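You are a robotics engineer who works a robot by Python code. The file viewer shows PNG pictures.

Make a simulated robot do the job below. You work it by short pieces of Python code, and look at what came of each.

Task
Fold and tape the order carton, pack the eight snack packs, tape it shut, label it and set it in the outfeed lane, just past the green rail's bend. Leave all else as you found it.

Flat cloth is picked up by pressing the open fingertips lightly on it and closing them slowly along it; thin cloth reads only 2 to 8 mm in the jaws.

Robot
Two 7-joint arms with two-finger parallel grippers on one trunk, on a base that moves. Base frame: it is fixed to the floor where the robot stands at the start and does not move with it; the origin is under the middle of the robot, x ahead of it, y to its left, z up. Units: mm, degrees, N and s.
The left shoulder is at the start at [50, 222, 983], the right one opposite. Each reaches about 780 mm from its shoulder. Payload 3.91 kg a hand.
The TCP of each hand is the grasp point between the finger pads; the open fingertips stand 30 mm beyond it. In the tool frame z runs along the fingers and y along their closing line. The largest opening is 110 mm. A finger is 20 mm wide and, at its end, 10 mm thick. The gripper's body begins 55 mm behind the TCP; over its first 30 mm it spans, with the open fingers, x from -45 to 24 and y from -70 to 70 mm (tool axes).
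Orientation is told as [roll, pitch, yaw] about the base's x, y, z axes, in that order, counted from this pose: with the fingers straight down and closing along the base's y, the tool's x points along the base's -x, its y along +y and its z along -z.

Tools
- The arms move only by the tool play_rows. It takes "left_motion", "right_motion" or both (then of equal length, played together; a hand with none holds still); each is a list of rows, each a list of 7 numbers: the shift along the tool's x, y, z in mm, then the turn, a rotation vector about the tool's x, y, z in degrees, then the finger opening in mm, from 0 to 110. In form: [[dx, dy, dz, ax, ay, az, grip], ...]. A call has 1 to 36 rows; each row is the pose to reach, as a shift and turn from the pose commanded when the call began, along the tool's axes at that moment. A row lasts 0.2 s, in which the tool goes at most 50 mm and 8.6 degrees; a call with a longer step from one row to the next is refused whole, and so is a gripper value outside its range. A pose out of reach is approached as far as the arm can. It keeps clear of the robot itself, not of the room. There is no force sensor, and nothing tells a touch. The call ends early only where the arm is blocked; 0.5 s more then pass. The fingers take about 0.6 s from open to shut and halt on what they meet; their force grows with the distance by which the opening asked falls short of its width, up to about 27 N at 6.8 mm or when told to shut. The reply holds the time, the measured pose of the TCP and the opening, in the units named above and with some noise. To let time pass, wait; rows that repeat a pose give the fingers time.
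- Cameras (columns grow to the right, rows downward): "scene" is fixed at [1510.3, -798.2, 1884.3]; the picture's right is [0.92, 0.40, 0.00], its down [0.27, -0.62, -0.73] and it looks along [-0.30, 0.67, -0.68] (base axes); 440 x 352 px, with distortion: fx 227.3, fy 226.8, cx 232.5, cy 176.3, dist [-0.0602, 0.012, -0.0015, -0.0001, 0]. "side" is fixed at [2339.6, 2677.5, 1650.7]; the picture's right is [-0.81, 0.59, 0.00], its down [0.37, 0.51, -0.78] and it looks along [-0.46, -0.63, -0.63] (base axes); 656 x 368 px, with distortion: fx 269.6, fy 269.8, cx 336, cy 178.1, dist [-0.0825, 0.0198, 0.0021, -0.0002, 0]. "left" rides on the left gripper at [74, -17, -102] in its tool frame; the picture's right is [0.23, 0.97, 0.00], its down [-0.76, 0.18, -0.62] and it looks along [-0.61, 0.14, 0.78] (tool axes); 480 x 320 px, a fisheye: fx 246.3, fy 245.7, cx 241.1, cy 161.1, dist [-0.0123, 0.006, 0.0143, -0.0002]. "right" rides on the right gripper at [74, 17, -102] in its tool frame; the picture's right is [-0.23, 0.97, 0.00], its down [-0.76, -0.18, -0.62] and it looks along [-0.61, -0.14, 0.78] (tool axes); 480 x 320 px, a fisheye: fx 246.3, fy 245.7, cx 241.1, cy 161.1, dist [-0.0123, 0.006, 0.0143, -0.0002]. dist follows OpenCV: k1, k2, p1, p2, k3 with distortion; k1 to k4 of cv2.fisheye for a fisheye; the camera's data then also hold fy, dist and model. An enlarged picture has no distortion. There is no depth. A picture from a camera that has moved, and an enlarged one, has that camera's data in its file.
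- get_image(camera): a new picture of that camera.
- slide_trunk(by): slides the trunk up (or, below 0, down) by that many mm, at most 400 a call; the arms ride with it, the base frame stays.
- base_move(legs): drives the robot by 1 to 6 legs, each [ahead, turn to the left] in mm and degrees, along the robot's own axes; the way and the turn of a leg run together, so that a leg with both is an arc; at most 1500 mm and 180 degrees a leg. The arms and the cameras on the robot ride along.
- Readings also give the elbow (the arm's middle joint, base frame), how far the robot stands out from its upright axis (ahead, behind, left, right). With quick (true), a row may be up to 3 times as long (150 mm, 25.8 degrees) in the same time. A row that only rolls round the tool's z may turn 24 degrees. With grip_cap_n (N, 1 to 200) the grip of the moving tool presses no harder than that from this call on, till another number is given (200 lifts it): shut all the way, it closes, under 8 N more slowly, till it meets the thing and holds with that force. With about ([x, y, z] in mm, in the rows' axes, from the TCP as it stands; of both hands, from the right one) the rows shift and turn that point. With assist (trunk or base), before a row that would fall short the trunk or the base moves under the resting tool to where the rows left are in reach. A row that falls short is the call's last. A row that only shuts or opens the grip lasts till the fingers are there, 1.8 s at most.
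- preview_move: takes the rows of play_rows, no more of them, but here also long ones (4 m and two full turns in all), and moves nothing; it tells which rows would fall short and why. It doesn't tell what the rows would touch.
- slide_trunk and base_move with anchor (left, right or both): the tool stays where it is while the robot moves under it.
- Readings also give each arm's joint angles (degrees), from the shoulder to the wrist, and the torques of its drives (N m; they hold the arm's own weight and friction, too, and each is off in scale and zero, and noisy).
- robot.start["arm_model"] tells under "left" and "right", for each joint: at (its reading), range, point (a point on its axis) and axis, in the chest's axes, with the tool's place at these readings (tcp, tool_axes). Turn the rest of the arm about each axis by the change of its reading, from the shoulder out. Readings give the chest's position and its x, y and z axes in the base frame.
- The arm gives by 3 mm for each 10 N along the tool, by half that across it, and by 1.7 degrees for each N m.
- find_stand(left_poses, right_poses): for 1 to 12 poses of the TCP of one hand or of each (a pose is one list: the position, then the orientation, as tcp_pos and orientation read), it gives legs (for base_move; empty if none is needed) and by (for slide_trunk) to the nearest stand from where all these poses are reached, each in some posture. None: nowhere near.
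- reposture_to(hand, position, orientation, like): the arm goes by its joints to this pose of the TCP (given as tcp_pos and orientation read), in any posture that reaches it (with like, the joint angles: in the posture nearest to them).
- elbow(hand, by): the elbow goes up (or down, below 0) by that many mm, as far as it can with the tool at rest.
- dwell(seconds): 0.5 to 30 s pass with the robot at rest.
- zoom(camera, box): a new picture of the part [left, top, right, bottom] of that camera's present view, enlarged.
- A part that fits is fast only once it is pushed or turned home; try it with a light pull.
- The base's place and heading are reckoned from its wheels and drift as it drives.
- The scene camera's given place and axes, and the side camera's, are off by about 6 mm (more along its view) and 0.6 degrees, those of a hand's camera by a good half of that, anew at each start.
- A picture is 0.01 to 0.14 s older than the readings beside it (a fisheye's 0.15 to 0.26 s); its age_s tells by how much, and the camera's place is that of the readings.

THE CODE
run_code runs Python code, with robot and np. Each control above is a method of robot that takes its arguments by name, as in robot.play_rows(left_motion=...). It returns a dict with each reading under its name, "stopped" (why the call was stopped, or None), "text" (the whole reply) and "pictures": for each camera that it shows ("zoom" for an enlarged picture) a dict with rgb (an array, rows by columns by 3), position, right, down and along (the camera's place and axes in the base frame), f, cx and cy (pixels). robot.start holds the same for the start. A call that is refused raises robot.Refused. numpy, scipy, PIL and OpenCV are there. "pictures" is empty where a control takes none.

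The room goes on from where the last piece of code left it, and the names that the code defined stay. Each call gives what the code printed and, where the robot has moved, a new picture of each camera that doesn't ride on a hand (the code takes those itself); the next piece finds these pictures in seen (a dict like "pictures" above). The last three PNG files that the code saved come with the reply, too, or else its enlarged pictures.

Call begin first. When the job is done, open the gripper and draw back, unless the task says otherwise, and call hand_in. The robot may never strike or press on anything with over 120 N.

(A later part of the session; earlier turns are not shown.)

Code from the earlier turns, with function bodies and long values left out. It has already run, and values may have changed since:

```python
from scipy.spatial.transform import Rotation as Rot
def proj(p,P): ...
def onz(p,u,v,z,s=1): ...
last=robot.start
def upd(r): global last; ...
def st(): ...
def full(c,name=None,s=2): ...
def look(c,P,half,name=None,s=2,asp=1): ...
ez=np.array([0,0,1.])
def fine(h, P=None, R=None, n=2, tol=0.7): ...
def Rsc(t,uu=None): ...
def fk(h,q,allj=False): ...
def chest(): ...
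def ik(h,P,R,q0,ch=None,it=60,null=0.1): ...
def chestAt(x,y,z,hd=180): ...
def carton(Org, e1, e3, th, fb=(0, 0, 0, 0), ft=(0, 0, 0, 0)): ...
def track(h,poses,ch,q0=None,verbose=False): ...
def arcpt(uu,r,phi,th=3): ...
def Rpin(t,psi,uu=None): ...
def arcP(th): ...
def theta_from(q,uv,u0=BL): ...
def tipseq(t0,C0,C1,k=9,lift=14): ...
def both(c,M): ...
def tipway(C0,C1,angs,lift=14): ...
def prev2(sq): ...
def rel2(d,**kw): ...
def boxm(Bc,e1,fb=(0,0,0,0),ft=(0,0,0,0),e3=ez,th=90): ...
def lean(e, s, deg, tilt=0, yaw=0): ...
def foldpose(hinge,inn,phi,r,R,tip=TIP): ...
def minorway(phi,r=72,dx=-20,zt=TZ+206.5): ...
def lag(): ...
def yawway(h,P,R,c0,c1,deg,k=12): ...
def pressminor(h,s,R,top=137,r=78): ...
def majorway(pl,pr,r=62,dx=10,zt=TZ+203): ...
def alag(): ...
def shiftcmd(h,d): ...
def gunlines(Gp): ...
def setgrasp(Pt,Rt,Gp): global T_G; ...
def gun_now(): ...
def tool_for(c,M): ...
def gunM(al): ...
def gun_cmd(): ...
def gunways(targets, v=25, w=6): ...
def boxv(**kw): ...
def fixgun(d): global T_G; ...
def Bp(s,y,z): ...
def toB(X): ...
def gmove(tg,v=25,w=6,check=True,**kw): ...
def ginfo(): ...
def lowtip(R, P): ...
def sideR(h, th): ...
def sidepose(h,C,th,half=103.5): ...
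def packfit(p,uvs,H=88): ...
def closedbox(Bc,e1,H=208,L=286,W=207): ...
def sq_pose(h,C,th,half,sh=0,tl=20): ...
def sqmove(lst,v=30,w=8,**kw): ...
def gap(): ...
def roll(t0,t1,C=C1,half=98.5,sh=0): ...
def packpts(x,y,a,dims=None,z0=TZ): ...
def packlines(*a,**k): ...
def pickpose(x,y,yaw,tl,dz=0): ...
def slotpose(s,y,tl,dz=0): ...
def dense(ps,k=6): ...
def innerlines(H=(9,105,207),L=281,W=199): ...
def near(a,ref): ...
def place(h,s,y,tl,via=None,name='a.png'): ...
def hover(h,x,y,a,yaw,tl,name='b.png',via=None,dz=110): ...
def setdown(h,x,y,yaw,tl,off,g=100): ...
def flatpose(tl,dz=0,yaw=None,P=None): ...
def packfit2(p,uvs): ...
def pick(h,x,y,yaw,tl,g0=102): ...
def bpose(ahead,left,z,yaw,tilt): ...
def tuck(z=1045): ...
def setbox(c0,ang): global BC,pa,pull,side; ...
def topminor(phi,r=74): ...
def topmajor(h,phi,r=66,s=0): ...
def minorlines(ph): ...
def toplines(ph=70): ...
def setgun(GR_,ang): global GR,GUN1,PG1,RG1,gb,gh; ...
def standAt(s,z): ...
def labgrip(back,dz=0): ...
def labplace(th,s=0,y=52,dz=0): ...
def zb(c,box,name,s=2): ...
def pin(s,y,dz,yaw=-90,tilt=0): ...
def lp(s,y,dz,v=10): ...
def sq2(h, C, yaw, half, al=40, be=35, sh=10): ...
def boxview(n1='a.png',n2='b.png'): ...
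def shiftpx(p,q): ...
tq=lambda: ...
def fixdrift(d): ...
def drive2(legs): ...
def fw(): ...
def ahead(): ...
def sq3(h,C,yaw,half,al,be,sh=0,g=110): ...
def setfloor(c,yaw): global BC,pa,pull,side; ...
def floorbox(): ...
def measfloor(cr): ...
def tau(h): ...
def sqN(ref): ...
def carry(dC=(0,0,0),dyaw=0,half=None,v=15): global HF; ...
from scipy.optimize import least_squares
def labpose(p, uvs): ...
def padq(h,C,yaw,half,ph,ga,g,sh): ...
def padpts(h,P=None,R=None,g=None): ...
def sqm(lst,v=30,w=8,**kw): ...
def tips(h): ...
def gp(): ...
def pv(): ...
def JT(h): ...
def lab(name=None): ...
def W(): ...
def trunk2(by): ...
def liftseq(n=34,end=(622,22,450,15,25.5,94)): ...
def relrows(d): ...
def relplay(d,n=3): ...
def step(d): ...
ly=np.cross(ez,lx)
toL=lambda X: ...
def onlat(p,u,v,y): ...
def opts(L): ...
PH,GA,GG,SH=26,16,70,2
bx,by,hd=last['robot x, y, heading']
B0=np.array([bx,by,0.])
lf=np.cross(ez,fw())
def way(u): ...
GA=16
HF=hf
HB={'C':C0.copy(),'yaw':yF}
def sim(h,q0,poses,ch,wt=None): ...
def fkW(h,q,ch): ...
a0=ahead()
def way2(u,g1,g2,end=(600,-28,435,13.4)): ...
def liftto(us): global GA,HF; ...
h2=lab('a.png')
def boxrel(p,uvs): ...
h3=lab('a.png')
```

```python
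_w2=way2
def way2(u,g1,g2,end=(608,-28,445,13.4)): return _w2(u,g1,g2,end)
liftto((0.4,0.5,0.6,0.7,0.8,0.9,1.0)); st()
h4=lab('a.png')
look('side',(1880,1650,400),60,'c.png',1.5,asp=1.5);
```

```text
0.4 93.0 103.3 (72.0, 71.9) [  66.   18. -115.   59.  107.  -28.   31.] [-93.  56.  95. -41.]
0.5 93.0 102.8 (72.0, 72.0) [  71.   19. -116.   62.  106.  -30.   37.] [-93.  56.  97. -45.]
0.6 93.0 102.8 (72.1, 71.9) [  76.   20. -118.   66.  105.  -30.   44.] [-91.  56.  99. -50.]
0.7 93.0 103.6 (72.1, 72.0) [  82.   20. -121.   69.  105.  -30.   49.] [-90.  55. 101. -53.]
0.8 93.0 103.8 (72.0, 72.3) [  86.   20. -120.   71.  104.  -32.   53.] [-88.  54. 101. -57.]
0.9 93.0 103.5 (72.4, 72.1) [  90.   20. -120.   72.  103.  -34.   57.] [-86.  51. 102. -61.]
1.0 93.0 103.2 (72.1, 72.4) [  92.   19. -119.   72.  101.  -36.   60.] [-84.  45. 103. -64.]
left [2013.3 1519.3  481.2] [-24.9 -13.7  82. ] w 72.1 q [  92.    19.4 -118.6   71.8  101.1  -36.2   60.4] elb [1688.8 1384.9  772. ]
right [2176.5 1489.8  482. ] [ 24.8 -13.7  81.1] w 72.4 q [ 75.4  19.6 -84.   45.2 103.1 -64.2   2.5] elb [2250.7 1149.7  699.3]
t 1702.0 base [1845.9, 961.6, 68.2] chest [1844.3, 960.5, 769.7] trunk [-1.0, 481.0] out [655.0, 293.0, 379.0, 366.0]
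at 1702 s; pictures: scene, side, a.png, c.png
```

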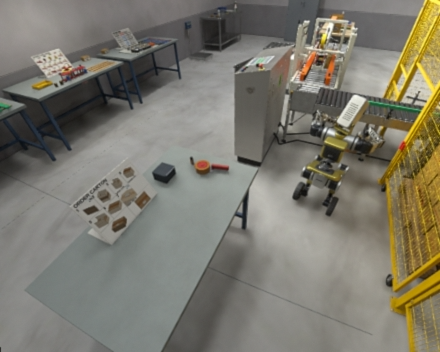

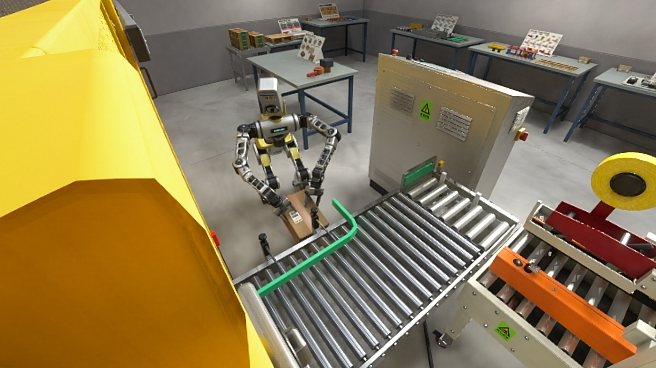

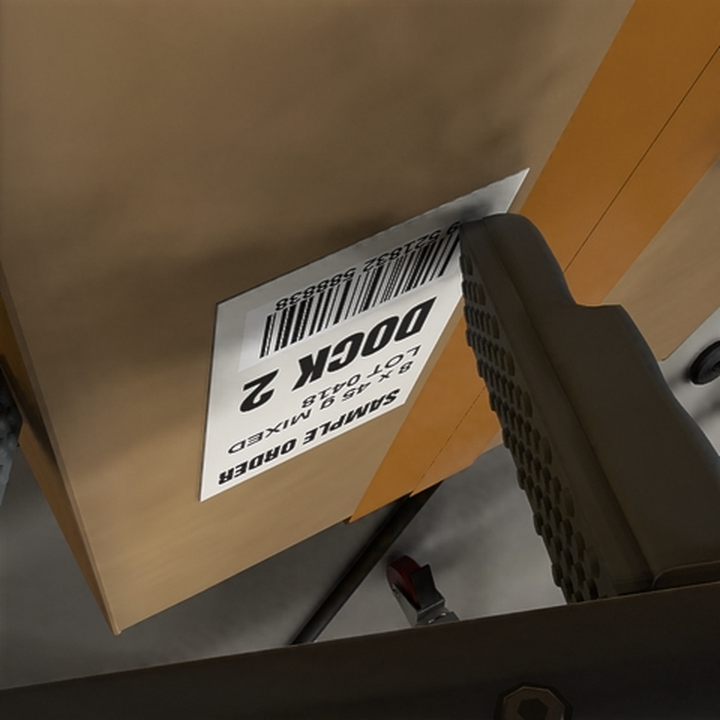

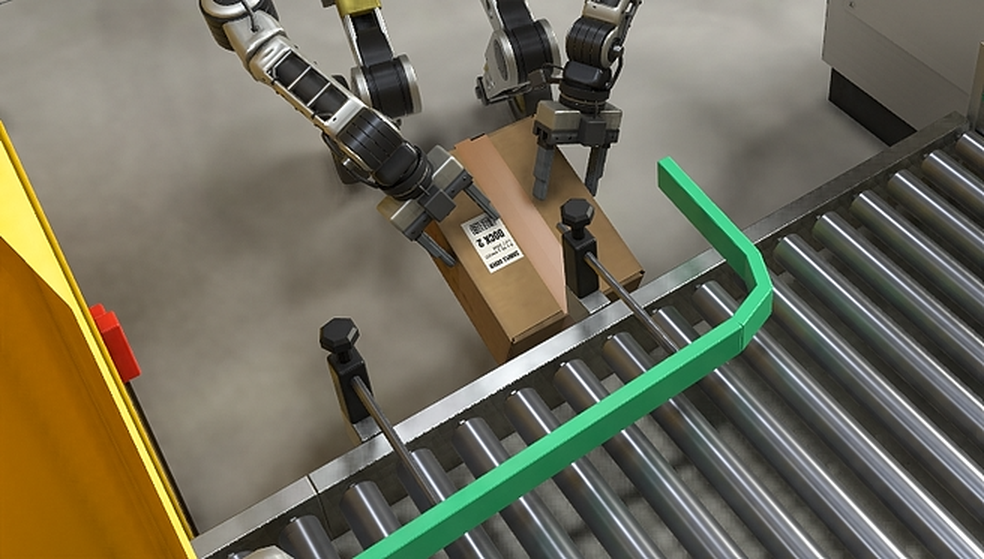

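```python
Ob,Rw=boxrel(h4,[(529,168),(404,404),(201,501),(217,304)])
print(toL(Ob+Rw@[-143,0,107]),toL(gp()[1]))
for by in (60,140,140,135):
    trunk2(by)
    assert min(W()[:2])>71.3
h5=lab('a.png'); print(shiftpx(h4,h5)); st(); print(toL(gp()[1]))
look('side',(1880,1750,850),80,'c.png',1.5,asp=1.5);
```

```text
rot [  0.1 -19.8  -1.2] fit 1.3 pads [[array([   4.9, -102.3,   90.9]), array([ 28.2, -36.3, 110.9])], [array([  5.8, 104.1,  90.1]), array([ 31.7,  38.7, 110. ])]]
low corner z 304.5 grip z 440.4
[ -30.  -332.9  405.8] [ -32.3 -478.   440.4]
trunk None [-0.2  0.2 61.3] [1844.5, 961.1, 830.0] 102.5 (72.1, 72.3, [array([-5.3, -0.2]), array([-5.8,  5. ])])
trunk None [ -0.3  -1.1 139. ] [1843.9, 960.5, 969.3] 103.5 (72.1, 72.4, [array([-6. ,  0.3]), array([-6. ,  5.5])])
trunk None [ -1.1   1.  139.9] [1844.9, 961.1, 1110.5] 102.6 (72.1, 72.3, [array([-6. ,  0.5]), array([-6.1,  4.6])])
trunk None [  0.8   0.2 131. ] [1845.4, 960.8, 1241.5] 102.2 (72.1, 72.3, [array([-5.7,  0.8]), array([-5.9,  5.5])])
((-1.041080658317128, -0.60446168544172), 0.7194812925362293)
left [2013.5 1519.   951.3] [-24.8 -13.6  82.2] w 72.1 q [  91.4   19.6 -117.7   71.7  100.2  -36.6   60.6] elb [1686.5 1382.3 1239.7]
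right [2174.9 1490.9  954.2] [ 24.7 -13.7  81. ] w 72.3 q [ 75.1  19.7 -83.3  45.5 102.3 -64.3   2.8] elb [2248.  1152.5 1169.3]
t 1709.8 base [1845.9, 961.6, 68.2] chest [1845.4, 960.8, 1241.5] trunk [-482.0, 0.0] out [655.0, 293.0, 379.0, 367.0]
[ -33.1 -477.9  911.6]
at 1710 s; pictures: scene, side, a.png, c.png
```

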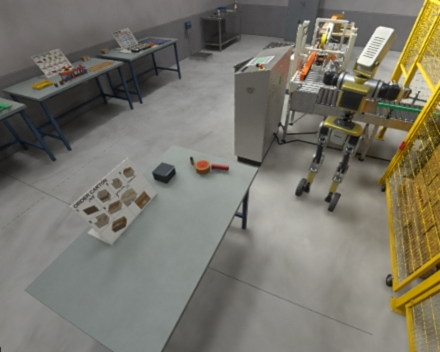

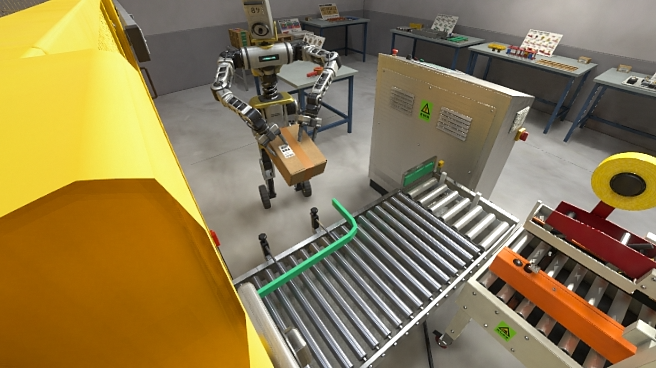

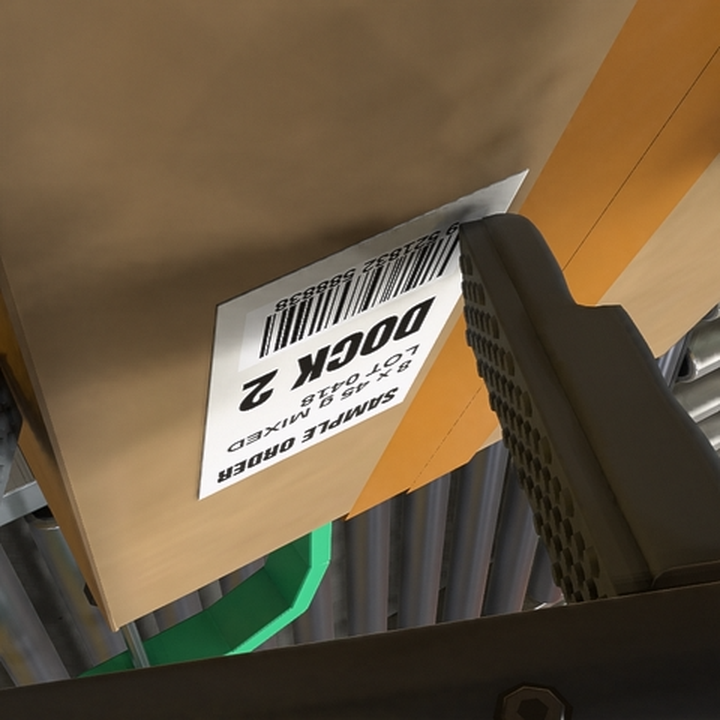

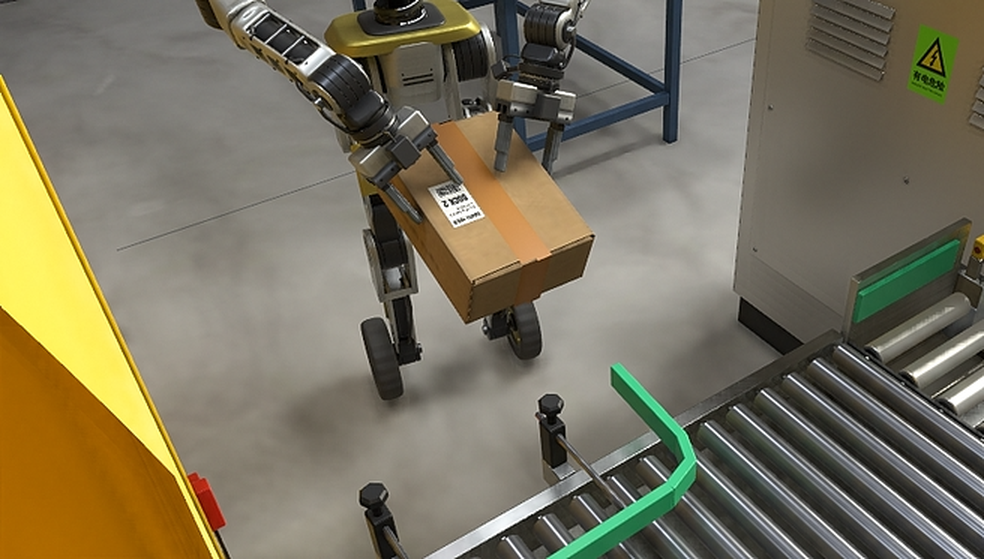

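```python
trunk2(-235); trunk2(-235)
import io,contextlib
with contextlib.redirect_stdout(io.StringIO()): carry((0,0,33),v=5)
print(W(),gp(),last['chest position'],last['trunk travel left (down, up)'])
assert min(W()[:2])>71.5
trunk2(200); trunk2(150); trunk2(min(140,last['trunk travel left (down, up)'][1]))
h6=lab('a.png'); st(); print(toL(gp()[1]))
```

```text
trunk None [  -0.5    0.1 -234. ] [1845.7, 960.4, 1007.4] 104.2 (72.2, 72.3, [array([-6.2, -0.3]), array([-6.2,  4.6])])
trunk None [   0.6   -0.3 -233.8] [1844.6, 961.7, 773.5] 103.6 (72.2, 72.3, [array([-6.5,  0.1]), array([-6.1,  4.5])])
(72.2, 72.3, [array([-5.6,  0.1]), array([-5.2,  4.6])]) (np.float64(102.8), array([2096.2, 1513.7,  475.3])) [1844.6, 961.6, 773.4] [-12.0, 470.0]
trunk None [ -1.2   0.  200. ] [1844.6, 961.1, 969.2] 103.5 (72.1, 72.3, [array([-5.2, -0.1]), array([-5.5,  4.4])])
trunk None [  1.3   0.6 149.2] [1844.4, 960.8, 1118.0] 103.1 (72.2, 72.0, [array([-5.2, -0.1]), array([-5.5,  5. ])])
trunk None [ -0.4   0.3 120.4] [1843.8, 961.6, 1239.7] 102.3 (72.1, 72.0, [array([-5.1, -0.5]), array([-5.8,  4.6])])
left [2013.6 1518.8  985.3] [-24.8 -13.6  82.2] w 72.1 q [  95.8   20.9 -117.    74.6  102.   -39.6   61.2] elb [1677.7 1387.3 1260.6]
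right [2175.4 1491.   986.9] [ 24.9 -13.7  81.1] w 72.0 q [ 78.6  21.4 -83.4  48.9 103.1 -66.9   5.7] elb [2255.1 1151.1 1188.5]
t 1726.3 base [1845.9, 961.6, 68.2] chest [1843.8, 961.6, 1239.7] trunk [-482.0, 0.0] out [656.0, 293.0, 385.0, 376.0]
[ -32.9 -477.8  944.9]
at 1726 s; pictures: scene, side, a.png
```

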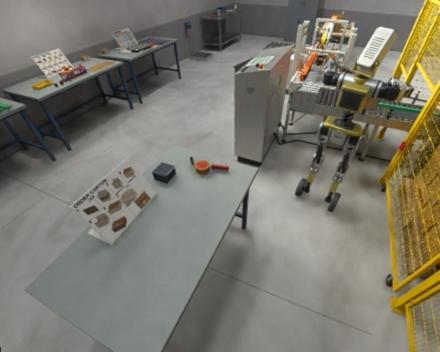

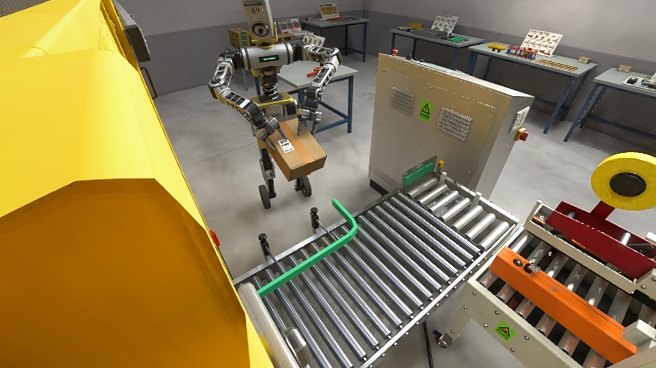

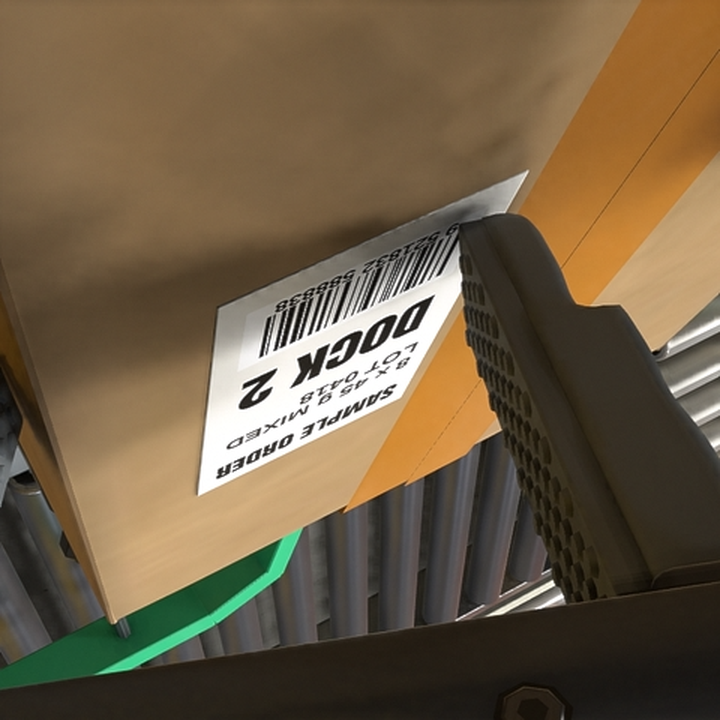

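```python
drive2([[245,0]]); print(W(),toL(gp()[1]),last['t'])
assert min(W()[:2])>71.3
drive2([[245,0]]); print(W(),toL(gp()[1]),last['t']); st()
h7=lab('a.png'); pr_=full('right','b.png',2)
look('side',(1950,2050,750),95,'c.png',1.5,asp=1.5);
```

```text
stopped None base [1934.5 1185.3   68. ] gap (np.float64(103.3), array([2187.2, 1738.2,  945.6])) dz 0.7
(72.2, 72.2, [array([-5.8, -0.4]), array([-5.9,  4.5])]) [  24.7 -243.3  945.6] 1728.5
stopped None base [2024.5 1408.1   67.8] gap (np.float64(103.2), array([2279.5, 1961.7,  945.4])) dz -0.2
(72.2, 72.2, [array([-5.8, -0.5]), array([-5.9,  4.4])]) [ 83.4  -8.7 945.4] 1730.6
left [2196.5 1967.1  986.1] [-24.8 -13.6  81.8] w 72.2 q [  96.    20.9 -117.1   74.7  102.   -39.6   61.5] elb [1861.6 1834.8 1256.4]
right [2359.6 1936.8  987. ] [ 24.9 -13.7  80.7] w 72.2 q [ 78.6  21.4 -83.4  48.9 103.1 -67.    5.7] elb [2438.7 1599.  1186.3]
t 1730.6 base [2024.5, 1408.1, 67.8] chest [2025.2, 1409.4, 1239.1] trunk [-481.0, 2.0] out [656.0, 293.0, 385.0, 376.0]
at 1731 s; pictures: scene, side, a.png, b.png, c.png
```

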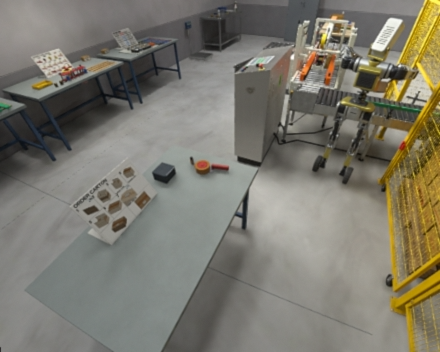

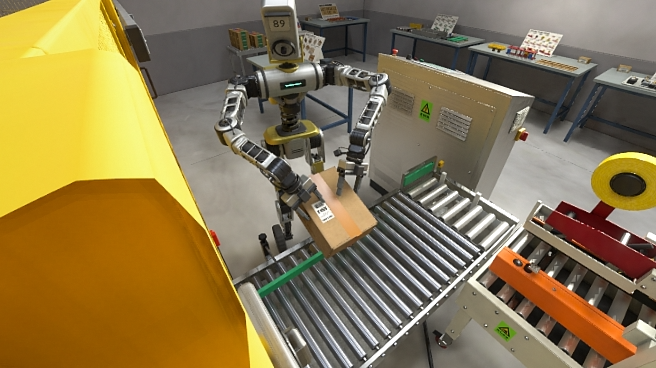

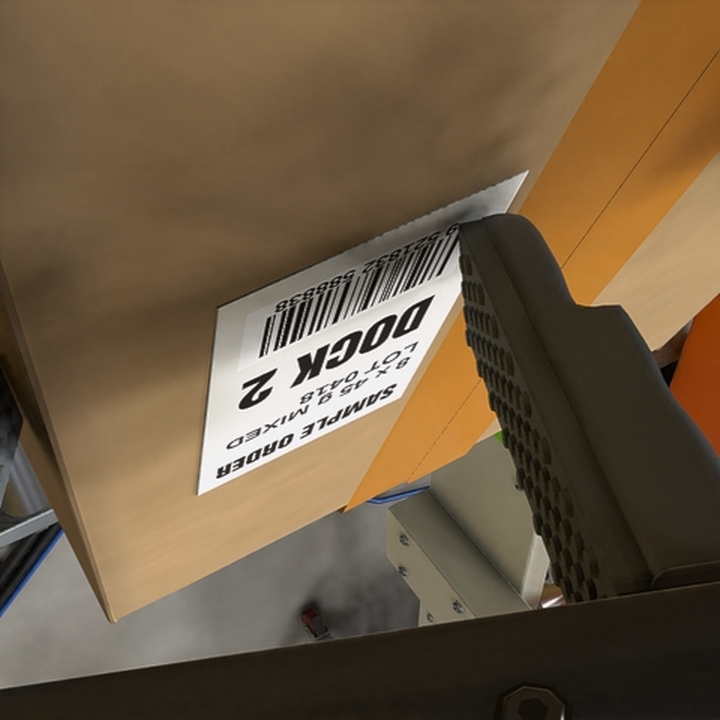

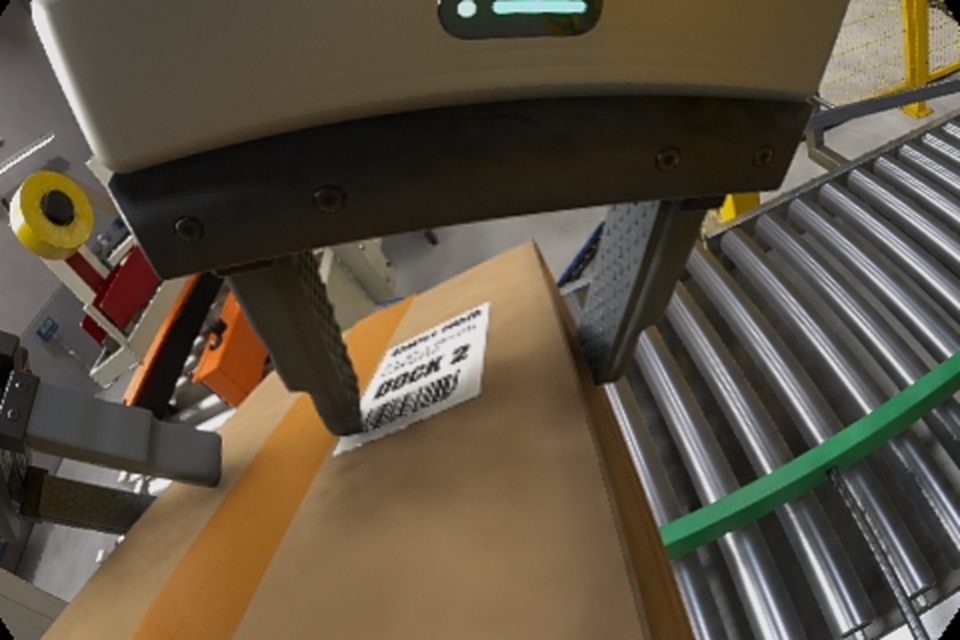

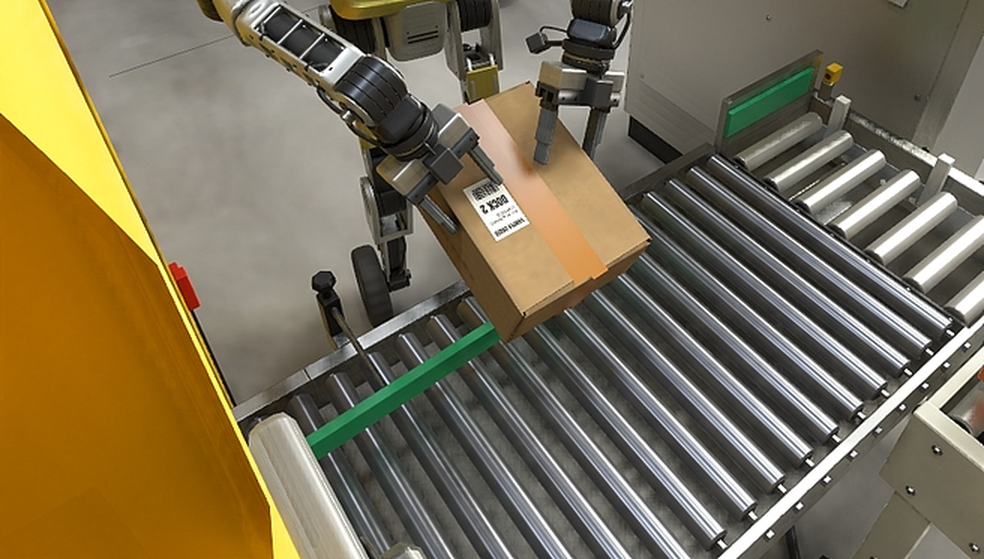

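```python
for nm,uv,z in [('rail',(662,526),733),('rail',(850,424),733),('rail',(957,351),733),('rod2',(833,472),718),('far',(730,231),650),('far',(830,183),650),('near',(915,578),650)]:
    print(nm,toL(onz(pr_,*uv,z)))
print(toL([2501.4,1920,719]))
```

```text
rail [182.4   8.8 733. ]
rail [335.6  10.2 733. ]
rail [449.5  10.  733. ]
rod2 [310.1  -9.4 718. ]
far [414.  342.4 650. ]
far [585.6 336.1 650. ]
near [ 347.8 -102.5  650. ]
[309.  -17.6 719. ]
at 1731 s; pictures: none, as the robot has not moved
```

```python
drive2([[197,0]]); print(W(),toL(gp()[1]),last['t']); st()
print('base',toL(list(last['robot x, y, heading'][:2])+[0]))
trunk2(-90)
h8=lab('a.png'); pr_=full('right','b.png',2)
look('side',(1950,2100,750),105,'c.png',1.5,asp=1.5);
```

```text
stopped None base [2099.2 1591.    67.5] gap (np.float64(103.7), array([2355.1, 2140.5,  945.5])) dz 0.1
(72.2, 72.0, [array([-5.9, -0.5]), array([-5.9,  4.5])]) [132.  179.2 945.5] 1732.5
left [2271.5 2145.8  985.4] [-24.8 -13.7  81.5] w 72.2 q [  96.    20.9 -117.1   74.7  102.   -39.6   61.5] elb [1938.9 2018.9 1259.6]
right [2435.8 2115.7  987.9] [ 24.9 -13.7  80.4] w 72.0 q [ 78.6  21.4 -83.4  48.9 103.1 -67.    5.7] elb [2513.1 1775.4 1183.3]
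t 1732.5 base [2099.2, 1591.0, 67.5] chest [2098.9, 1591.3, 1238.1] trunk [-481.0, 2.0] out [656.0, 293.0, 385.0, 376.0]
base [ -40.8 -401.8    0. ]
trunk None [  1.5   0.  -89. ] [2099.0, 1591.4, 1147.0] 103.0 (72.2, 72.0, [array([-6.4, -0.6]), array([-6.1,  4.8])])
at 1734 s; pictures: scene, side, a.png, b.png, c.png
```

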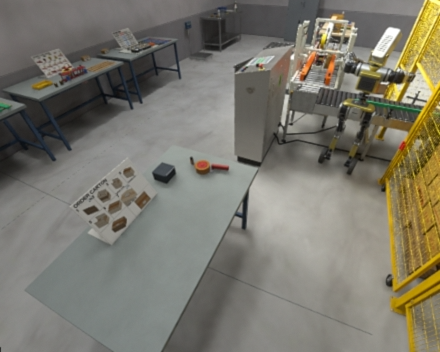

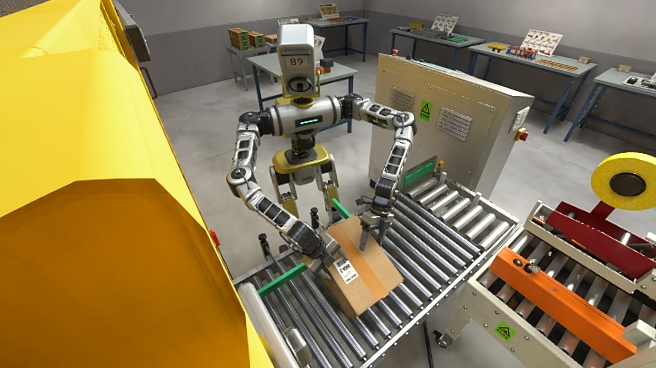

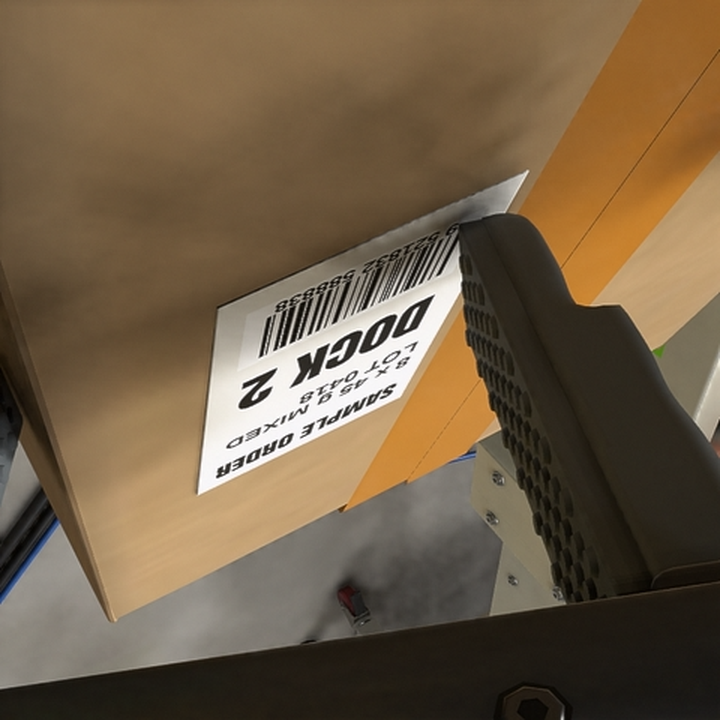

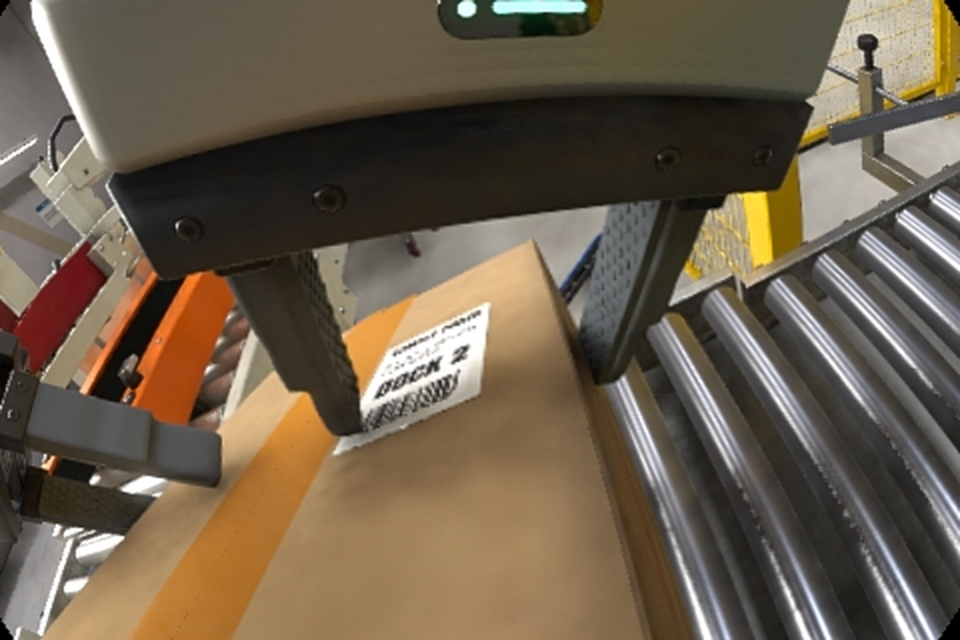

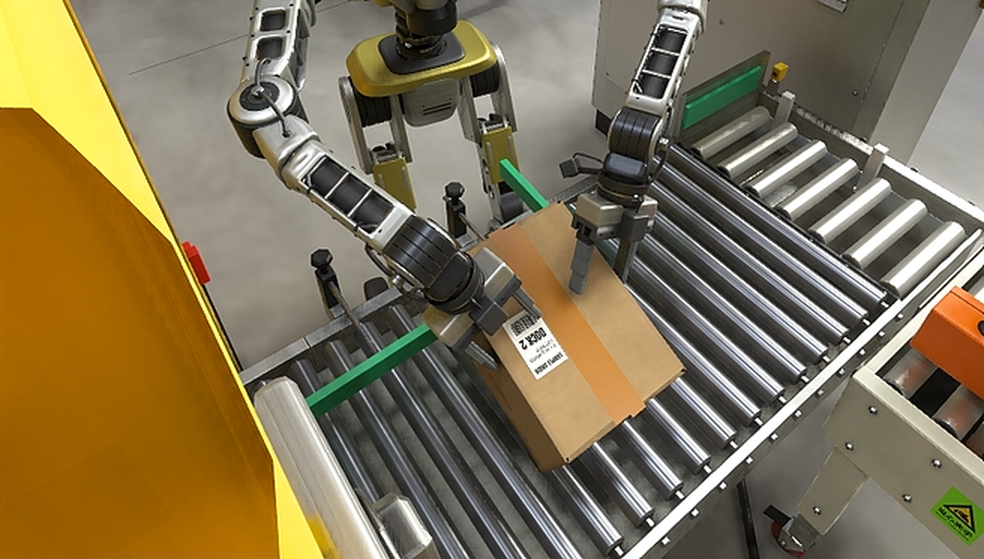

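```python
print([toL(onz(pr_,*uv,650)) for uv in((670,315),(722,288),(783,279),(828,253))])
Ob,Rw=boxrel(h8,[(528,170),(399,398),(198,495),(218,307)])
print('rear bottom',[toL(Ob+Rw@[143,y,0]) for y in(-103,103)],'nose',[toL(Ob+Rw@[-143,y,0]) for y in(-103,103)])
trunk2(-52); trunk2(-14)
h9=lab('a.png')
look('side',(1980,2200,700),75,'c.png',1.5,asp=1.5); look('scene',(1950,2100,600),36,'b.png',2,asp=1.25);
```

```text
[array([314.6, 367.1, 650. ]), array([369.7, 367.2, 650. ]), array([421.7, 342.3, 650. ]), array([477. , 342.8, 650. ])]
rot [  0.3 -20.9  -1.3] fit 1.6 pads [[array([   6.6, -103. ,   89.9]), array([ 29.9, -36.7, 109.2])], [array([  6.5, 103. ,  89.6]), array([ 32.9,  38.1, 109. ])]]
low corner z 718.3 grip z 856.5
rear bottom [array([ 25.6,  23.4, 820.5]), array([231.5,  16.6, 822.4])] nose [array([ 35.4, 290.3, 718.3]), array([241.3, 283.5, 720.2])]
trunk None [ -1.3   1.  -51.5] [2098.1, 1591.5, 1097.3] 104.0 (72.2, 72.0, [array([-5.8, -0.6]), array([-5.5,  4.1])])
trunk None [ -0.1   0.  -14.1] [2098.6, 1590.8, 1085.3] 103.2 (72.2, 72.0, [array([-5.7, -0.4]), array([-5.2,  4.4])])
at 1736 s; pictures: scene, side, a.png, c.png, b.png
```

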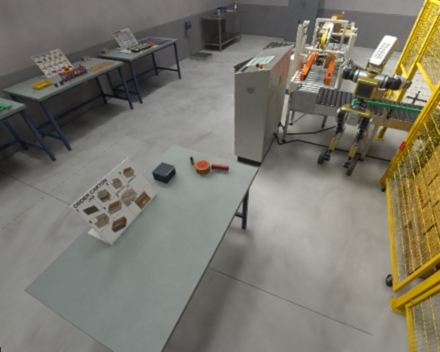

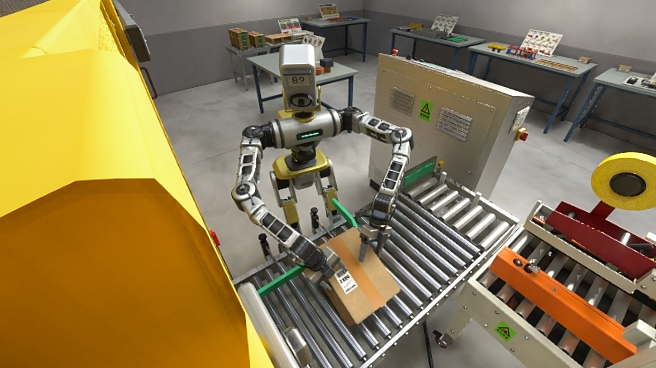

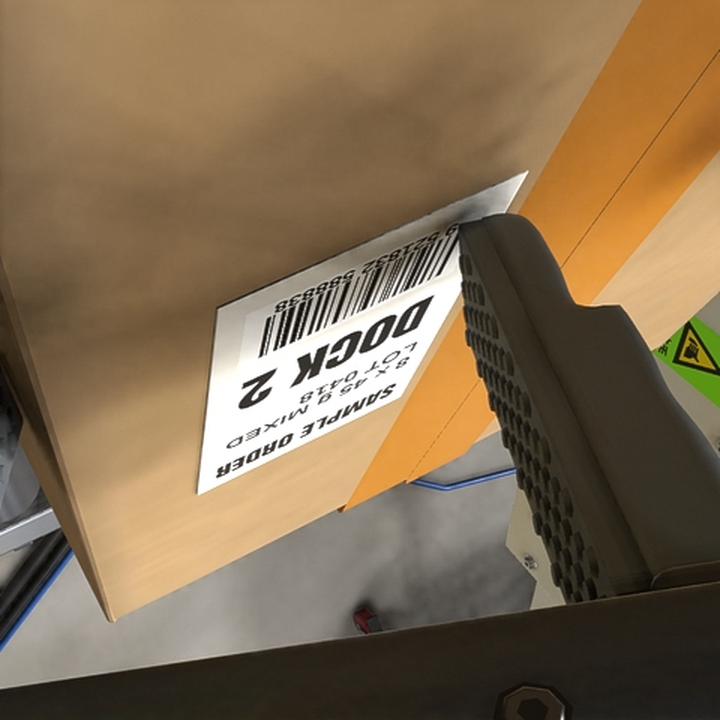

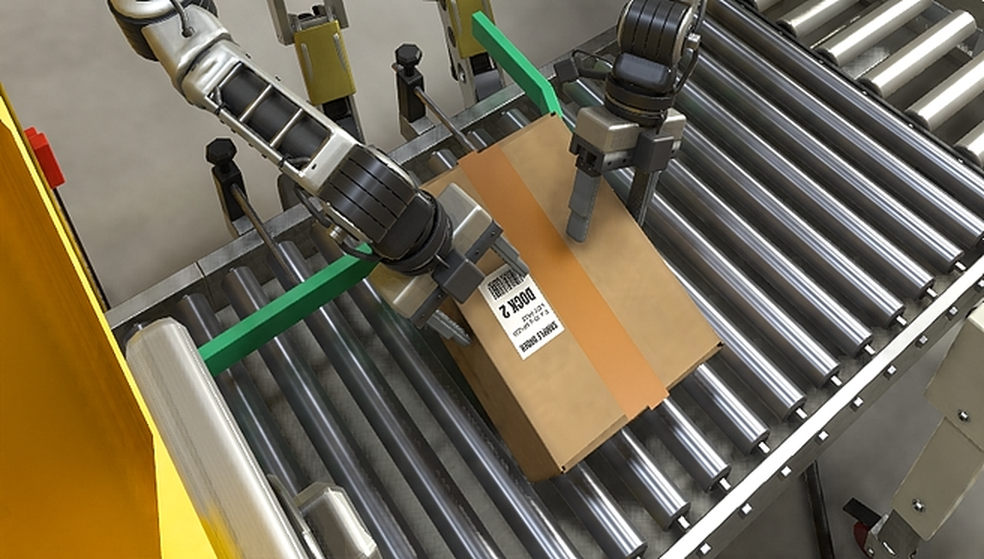

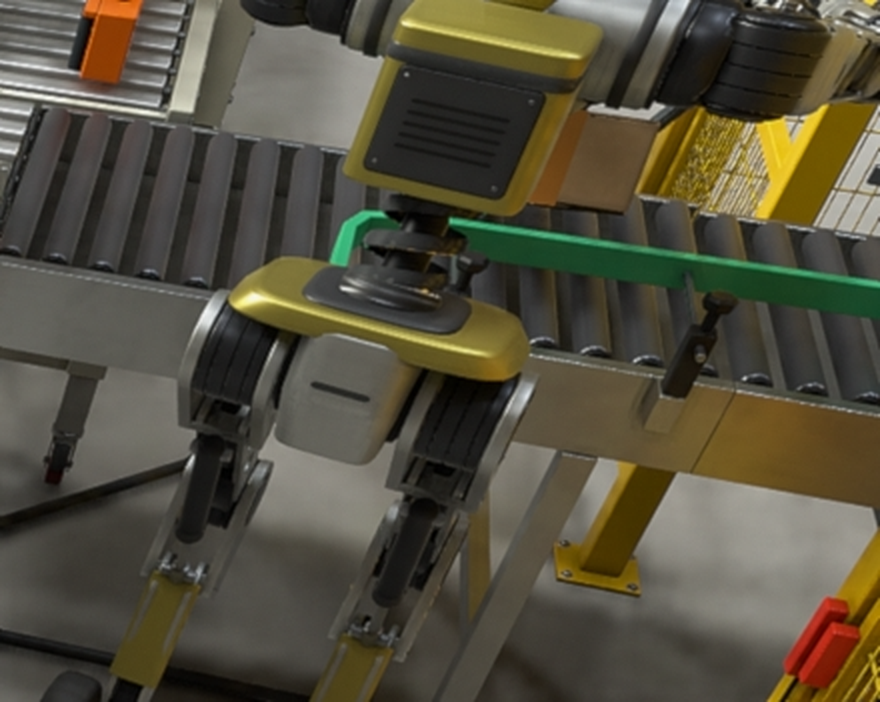

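```python
setfloor(HB['C'],HB['yaw'])
def cq(d,v=4):
    with contextlib.redirect_stdout(io.StringIO()): carry(d,v=v)
    print(toL(gp()[1]),W(),np.round(last['right_joint angles'][3]),np.round(last['left_joint angles'][2]),last['chest position'][2])
cq(ly*15)
cq(-ez*12); cq(-ez*12)
h9=lab('a.png')
look('side',(1980,2200,700),75,'c.png',1.5,asp=1.5); look('scene',(1980,2150,700),20,'b.png',2,asp=1.25);
```

```text
[132.8 195.9 788.9] (72.2, 72.0, [array([-6.1,  0.1]), array([-6.1,  4.4])]) 40.0 -114.0 1085.3
[133.2 195.1 780.7] (71.4, 71.3, [array([-5.5, -0.5]), array([-5.9,  4.8])]) 39.0 -114.0 1085.4
[132.6 195.4 767.6] (71.9, 71.4, [array([-5.6,  0.6]), array([-6.4,  4.7])]) 38.0 -114.0 1085.4
at 1740 s; pictures: scene, side, a.png, c.png, b.png
```

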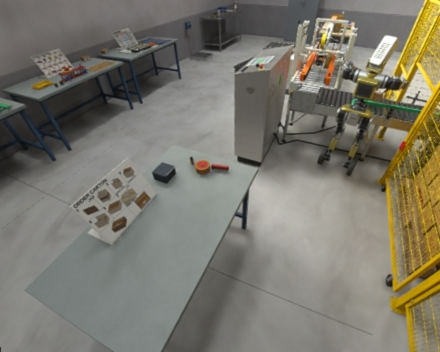

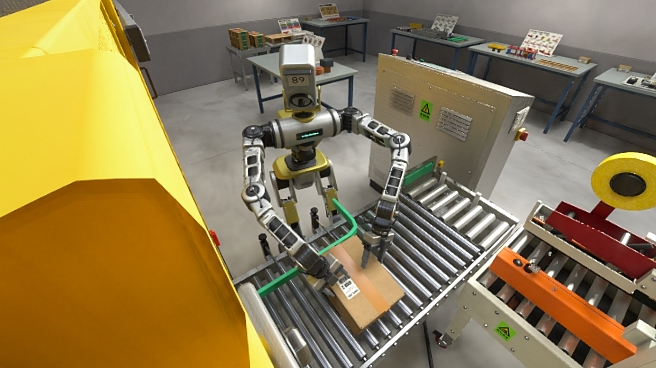

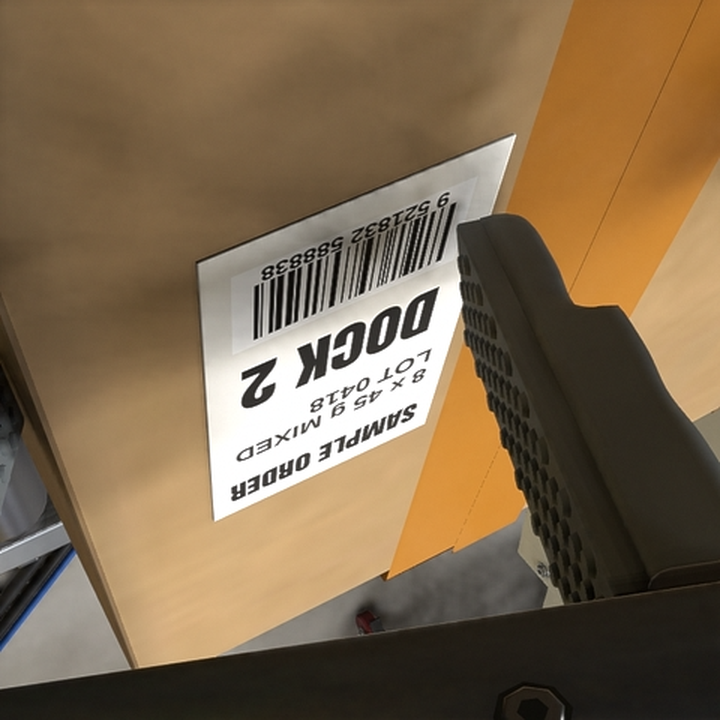

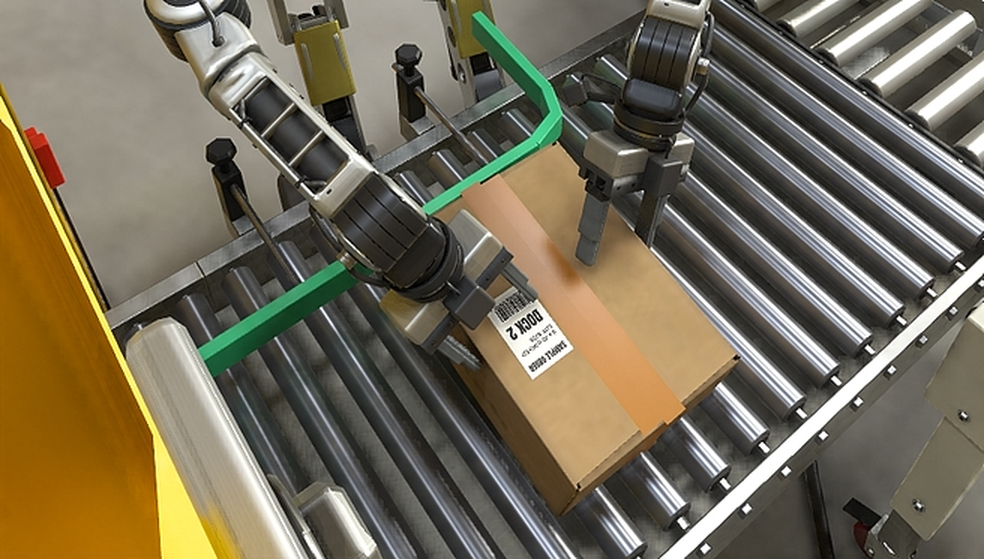

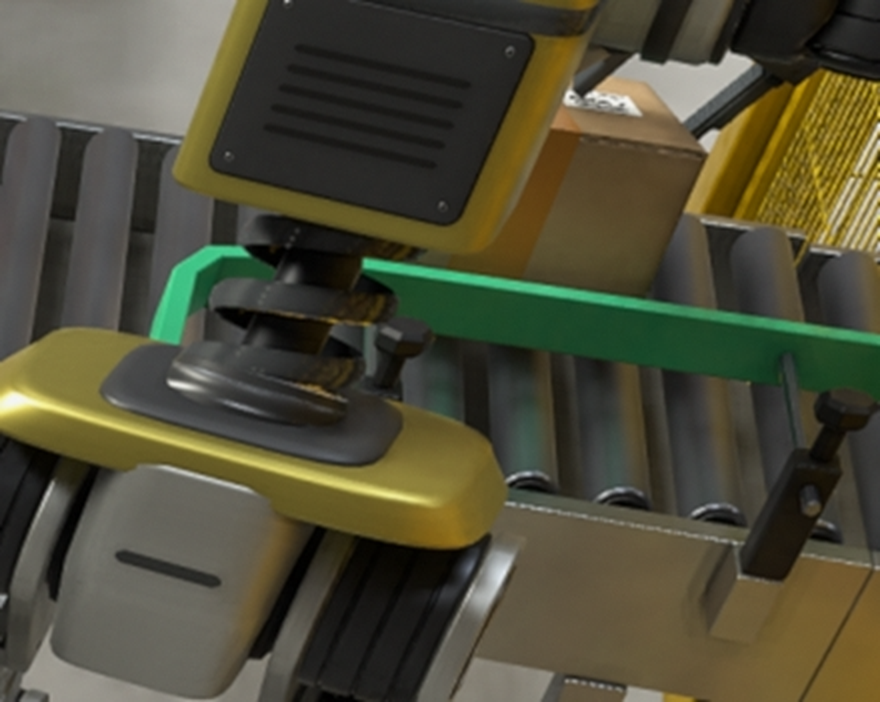

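```python
cq(-ez*13-ly*6); cq(-ez*10-ly*6)
h9=lab('a.png')
look('side',(1980,2200,700),75,'c.png',1.5,asp=1.5);
```

```text
[132.4 189.2 753.8] (71.8, 71.3, [array([-5.8, -0.1]), array([-5.8,  4.3])]) 40.0 -118.0 1079.6
[133.2 183.4 744.3] (71.3, 71.7, [array([-5.4,  0.1]), array([-5.6,  4.2])]) 42.0 -118.0 1079.6
at 1745 s; pictures: scene, side, a.png, c.png
```

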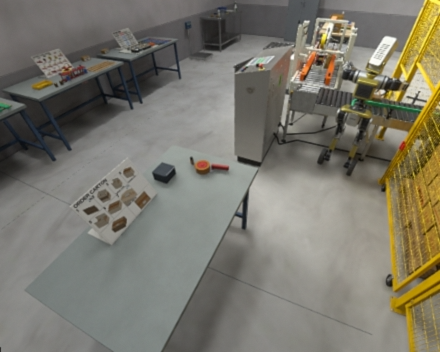

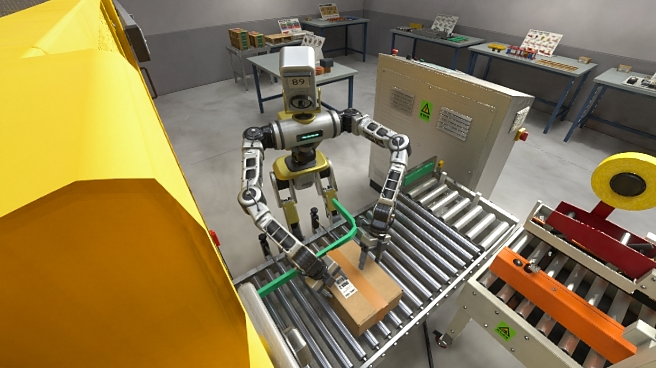

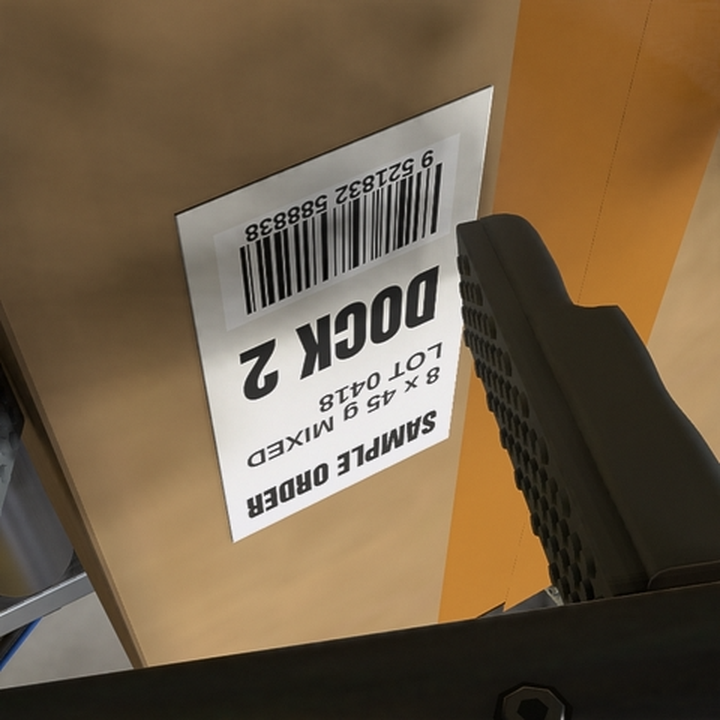

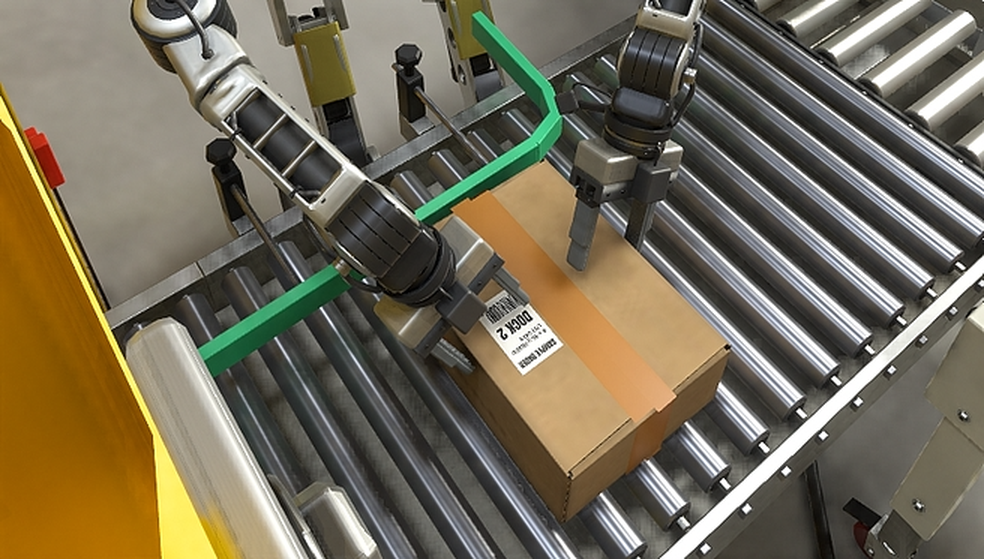

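```python
Ob,Rw=boxrel(h9,[(493,86),(448,437),(233,543),(175,215)])
print('rear bottom',[toL(Ob+Rw@[143,y,0]) for y in(-103,103)],'nose',[toL(Ob+Rw@[-143,y,0]) for y in(-103,103)])
cq(-ez*4,v=2)
h9=lab('a.png')
```

```text
rot [ 0.2 -0.8 -0.8] fit 1.0 pads [[array([   5.1, -101.9,   91.6]), array([ 21. , -36.7, 117.8])], [array([  6.6, 104.4,  91. ]), array([ 24.5,  39.4, 117.5])]]
low corner z 650.6 grip z 744.3
rear bottom [array([ 25.5,  47.9, 654.5]), array([231.5,  42.3, 655.1])] nose [array([ 33.2, 333.7, 650.6]), array([239.1, 328.2, 651.2])]
[133.3 183.8 742.4] (71.3, 71.7, [array([-6.3, -0.1]), array([-5.3,  4.8])]) 42.0 -118.0 1077.7
at 1745 s; pictures: scene, side, a.png
```

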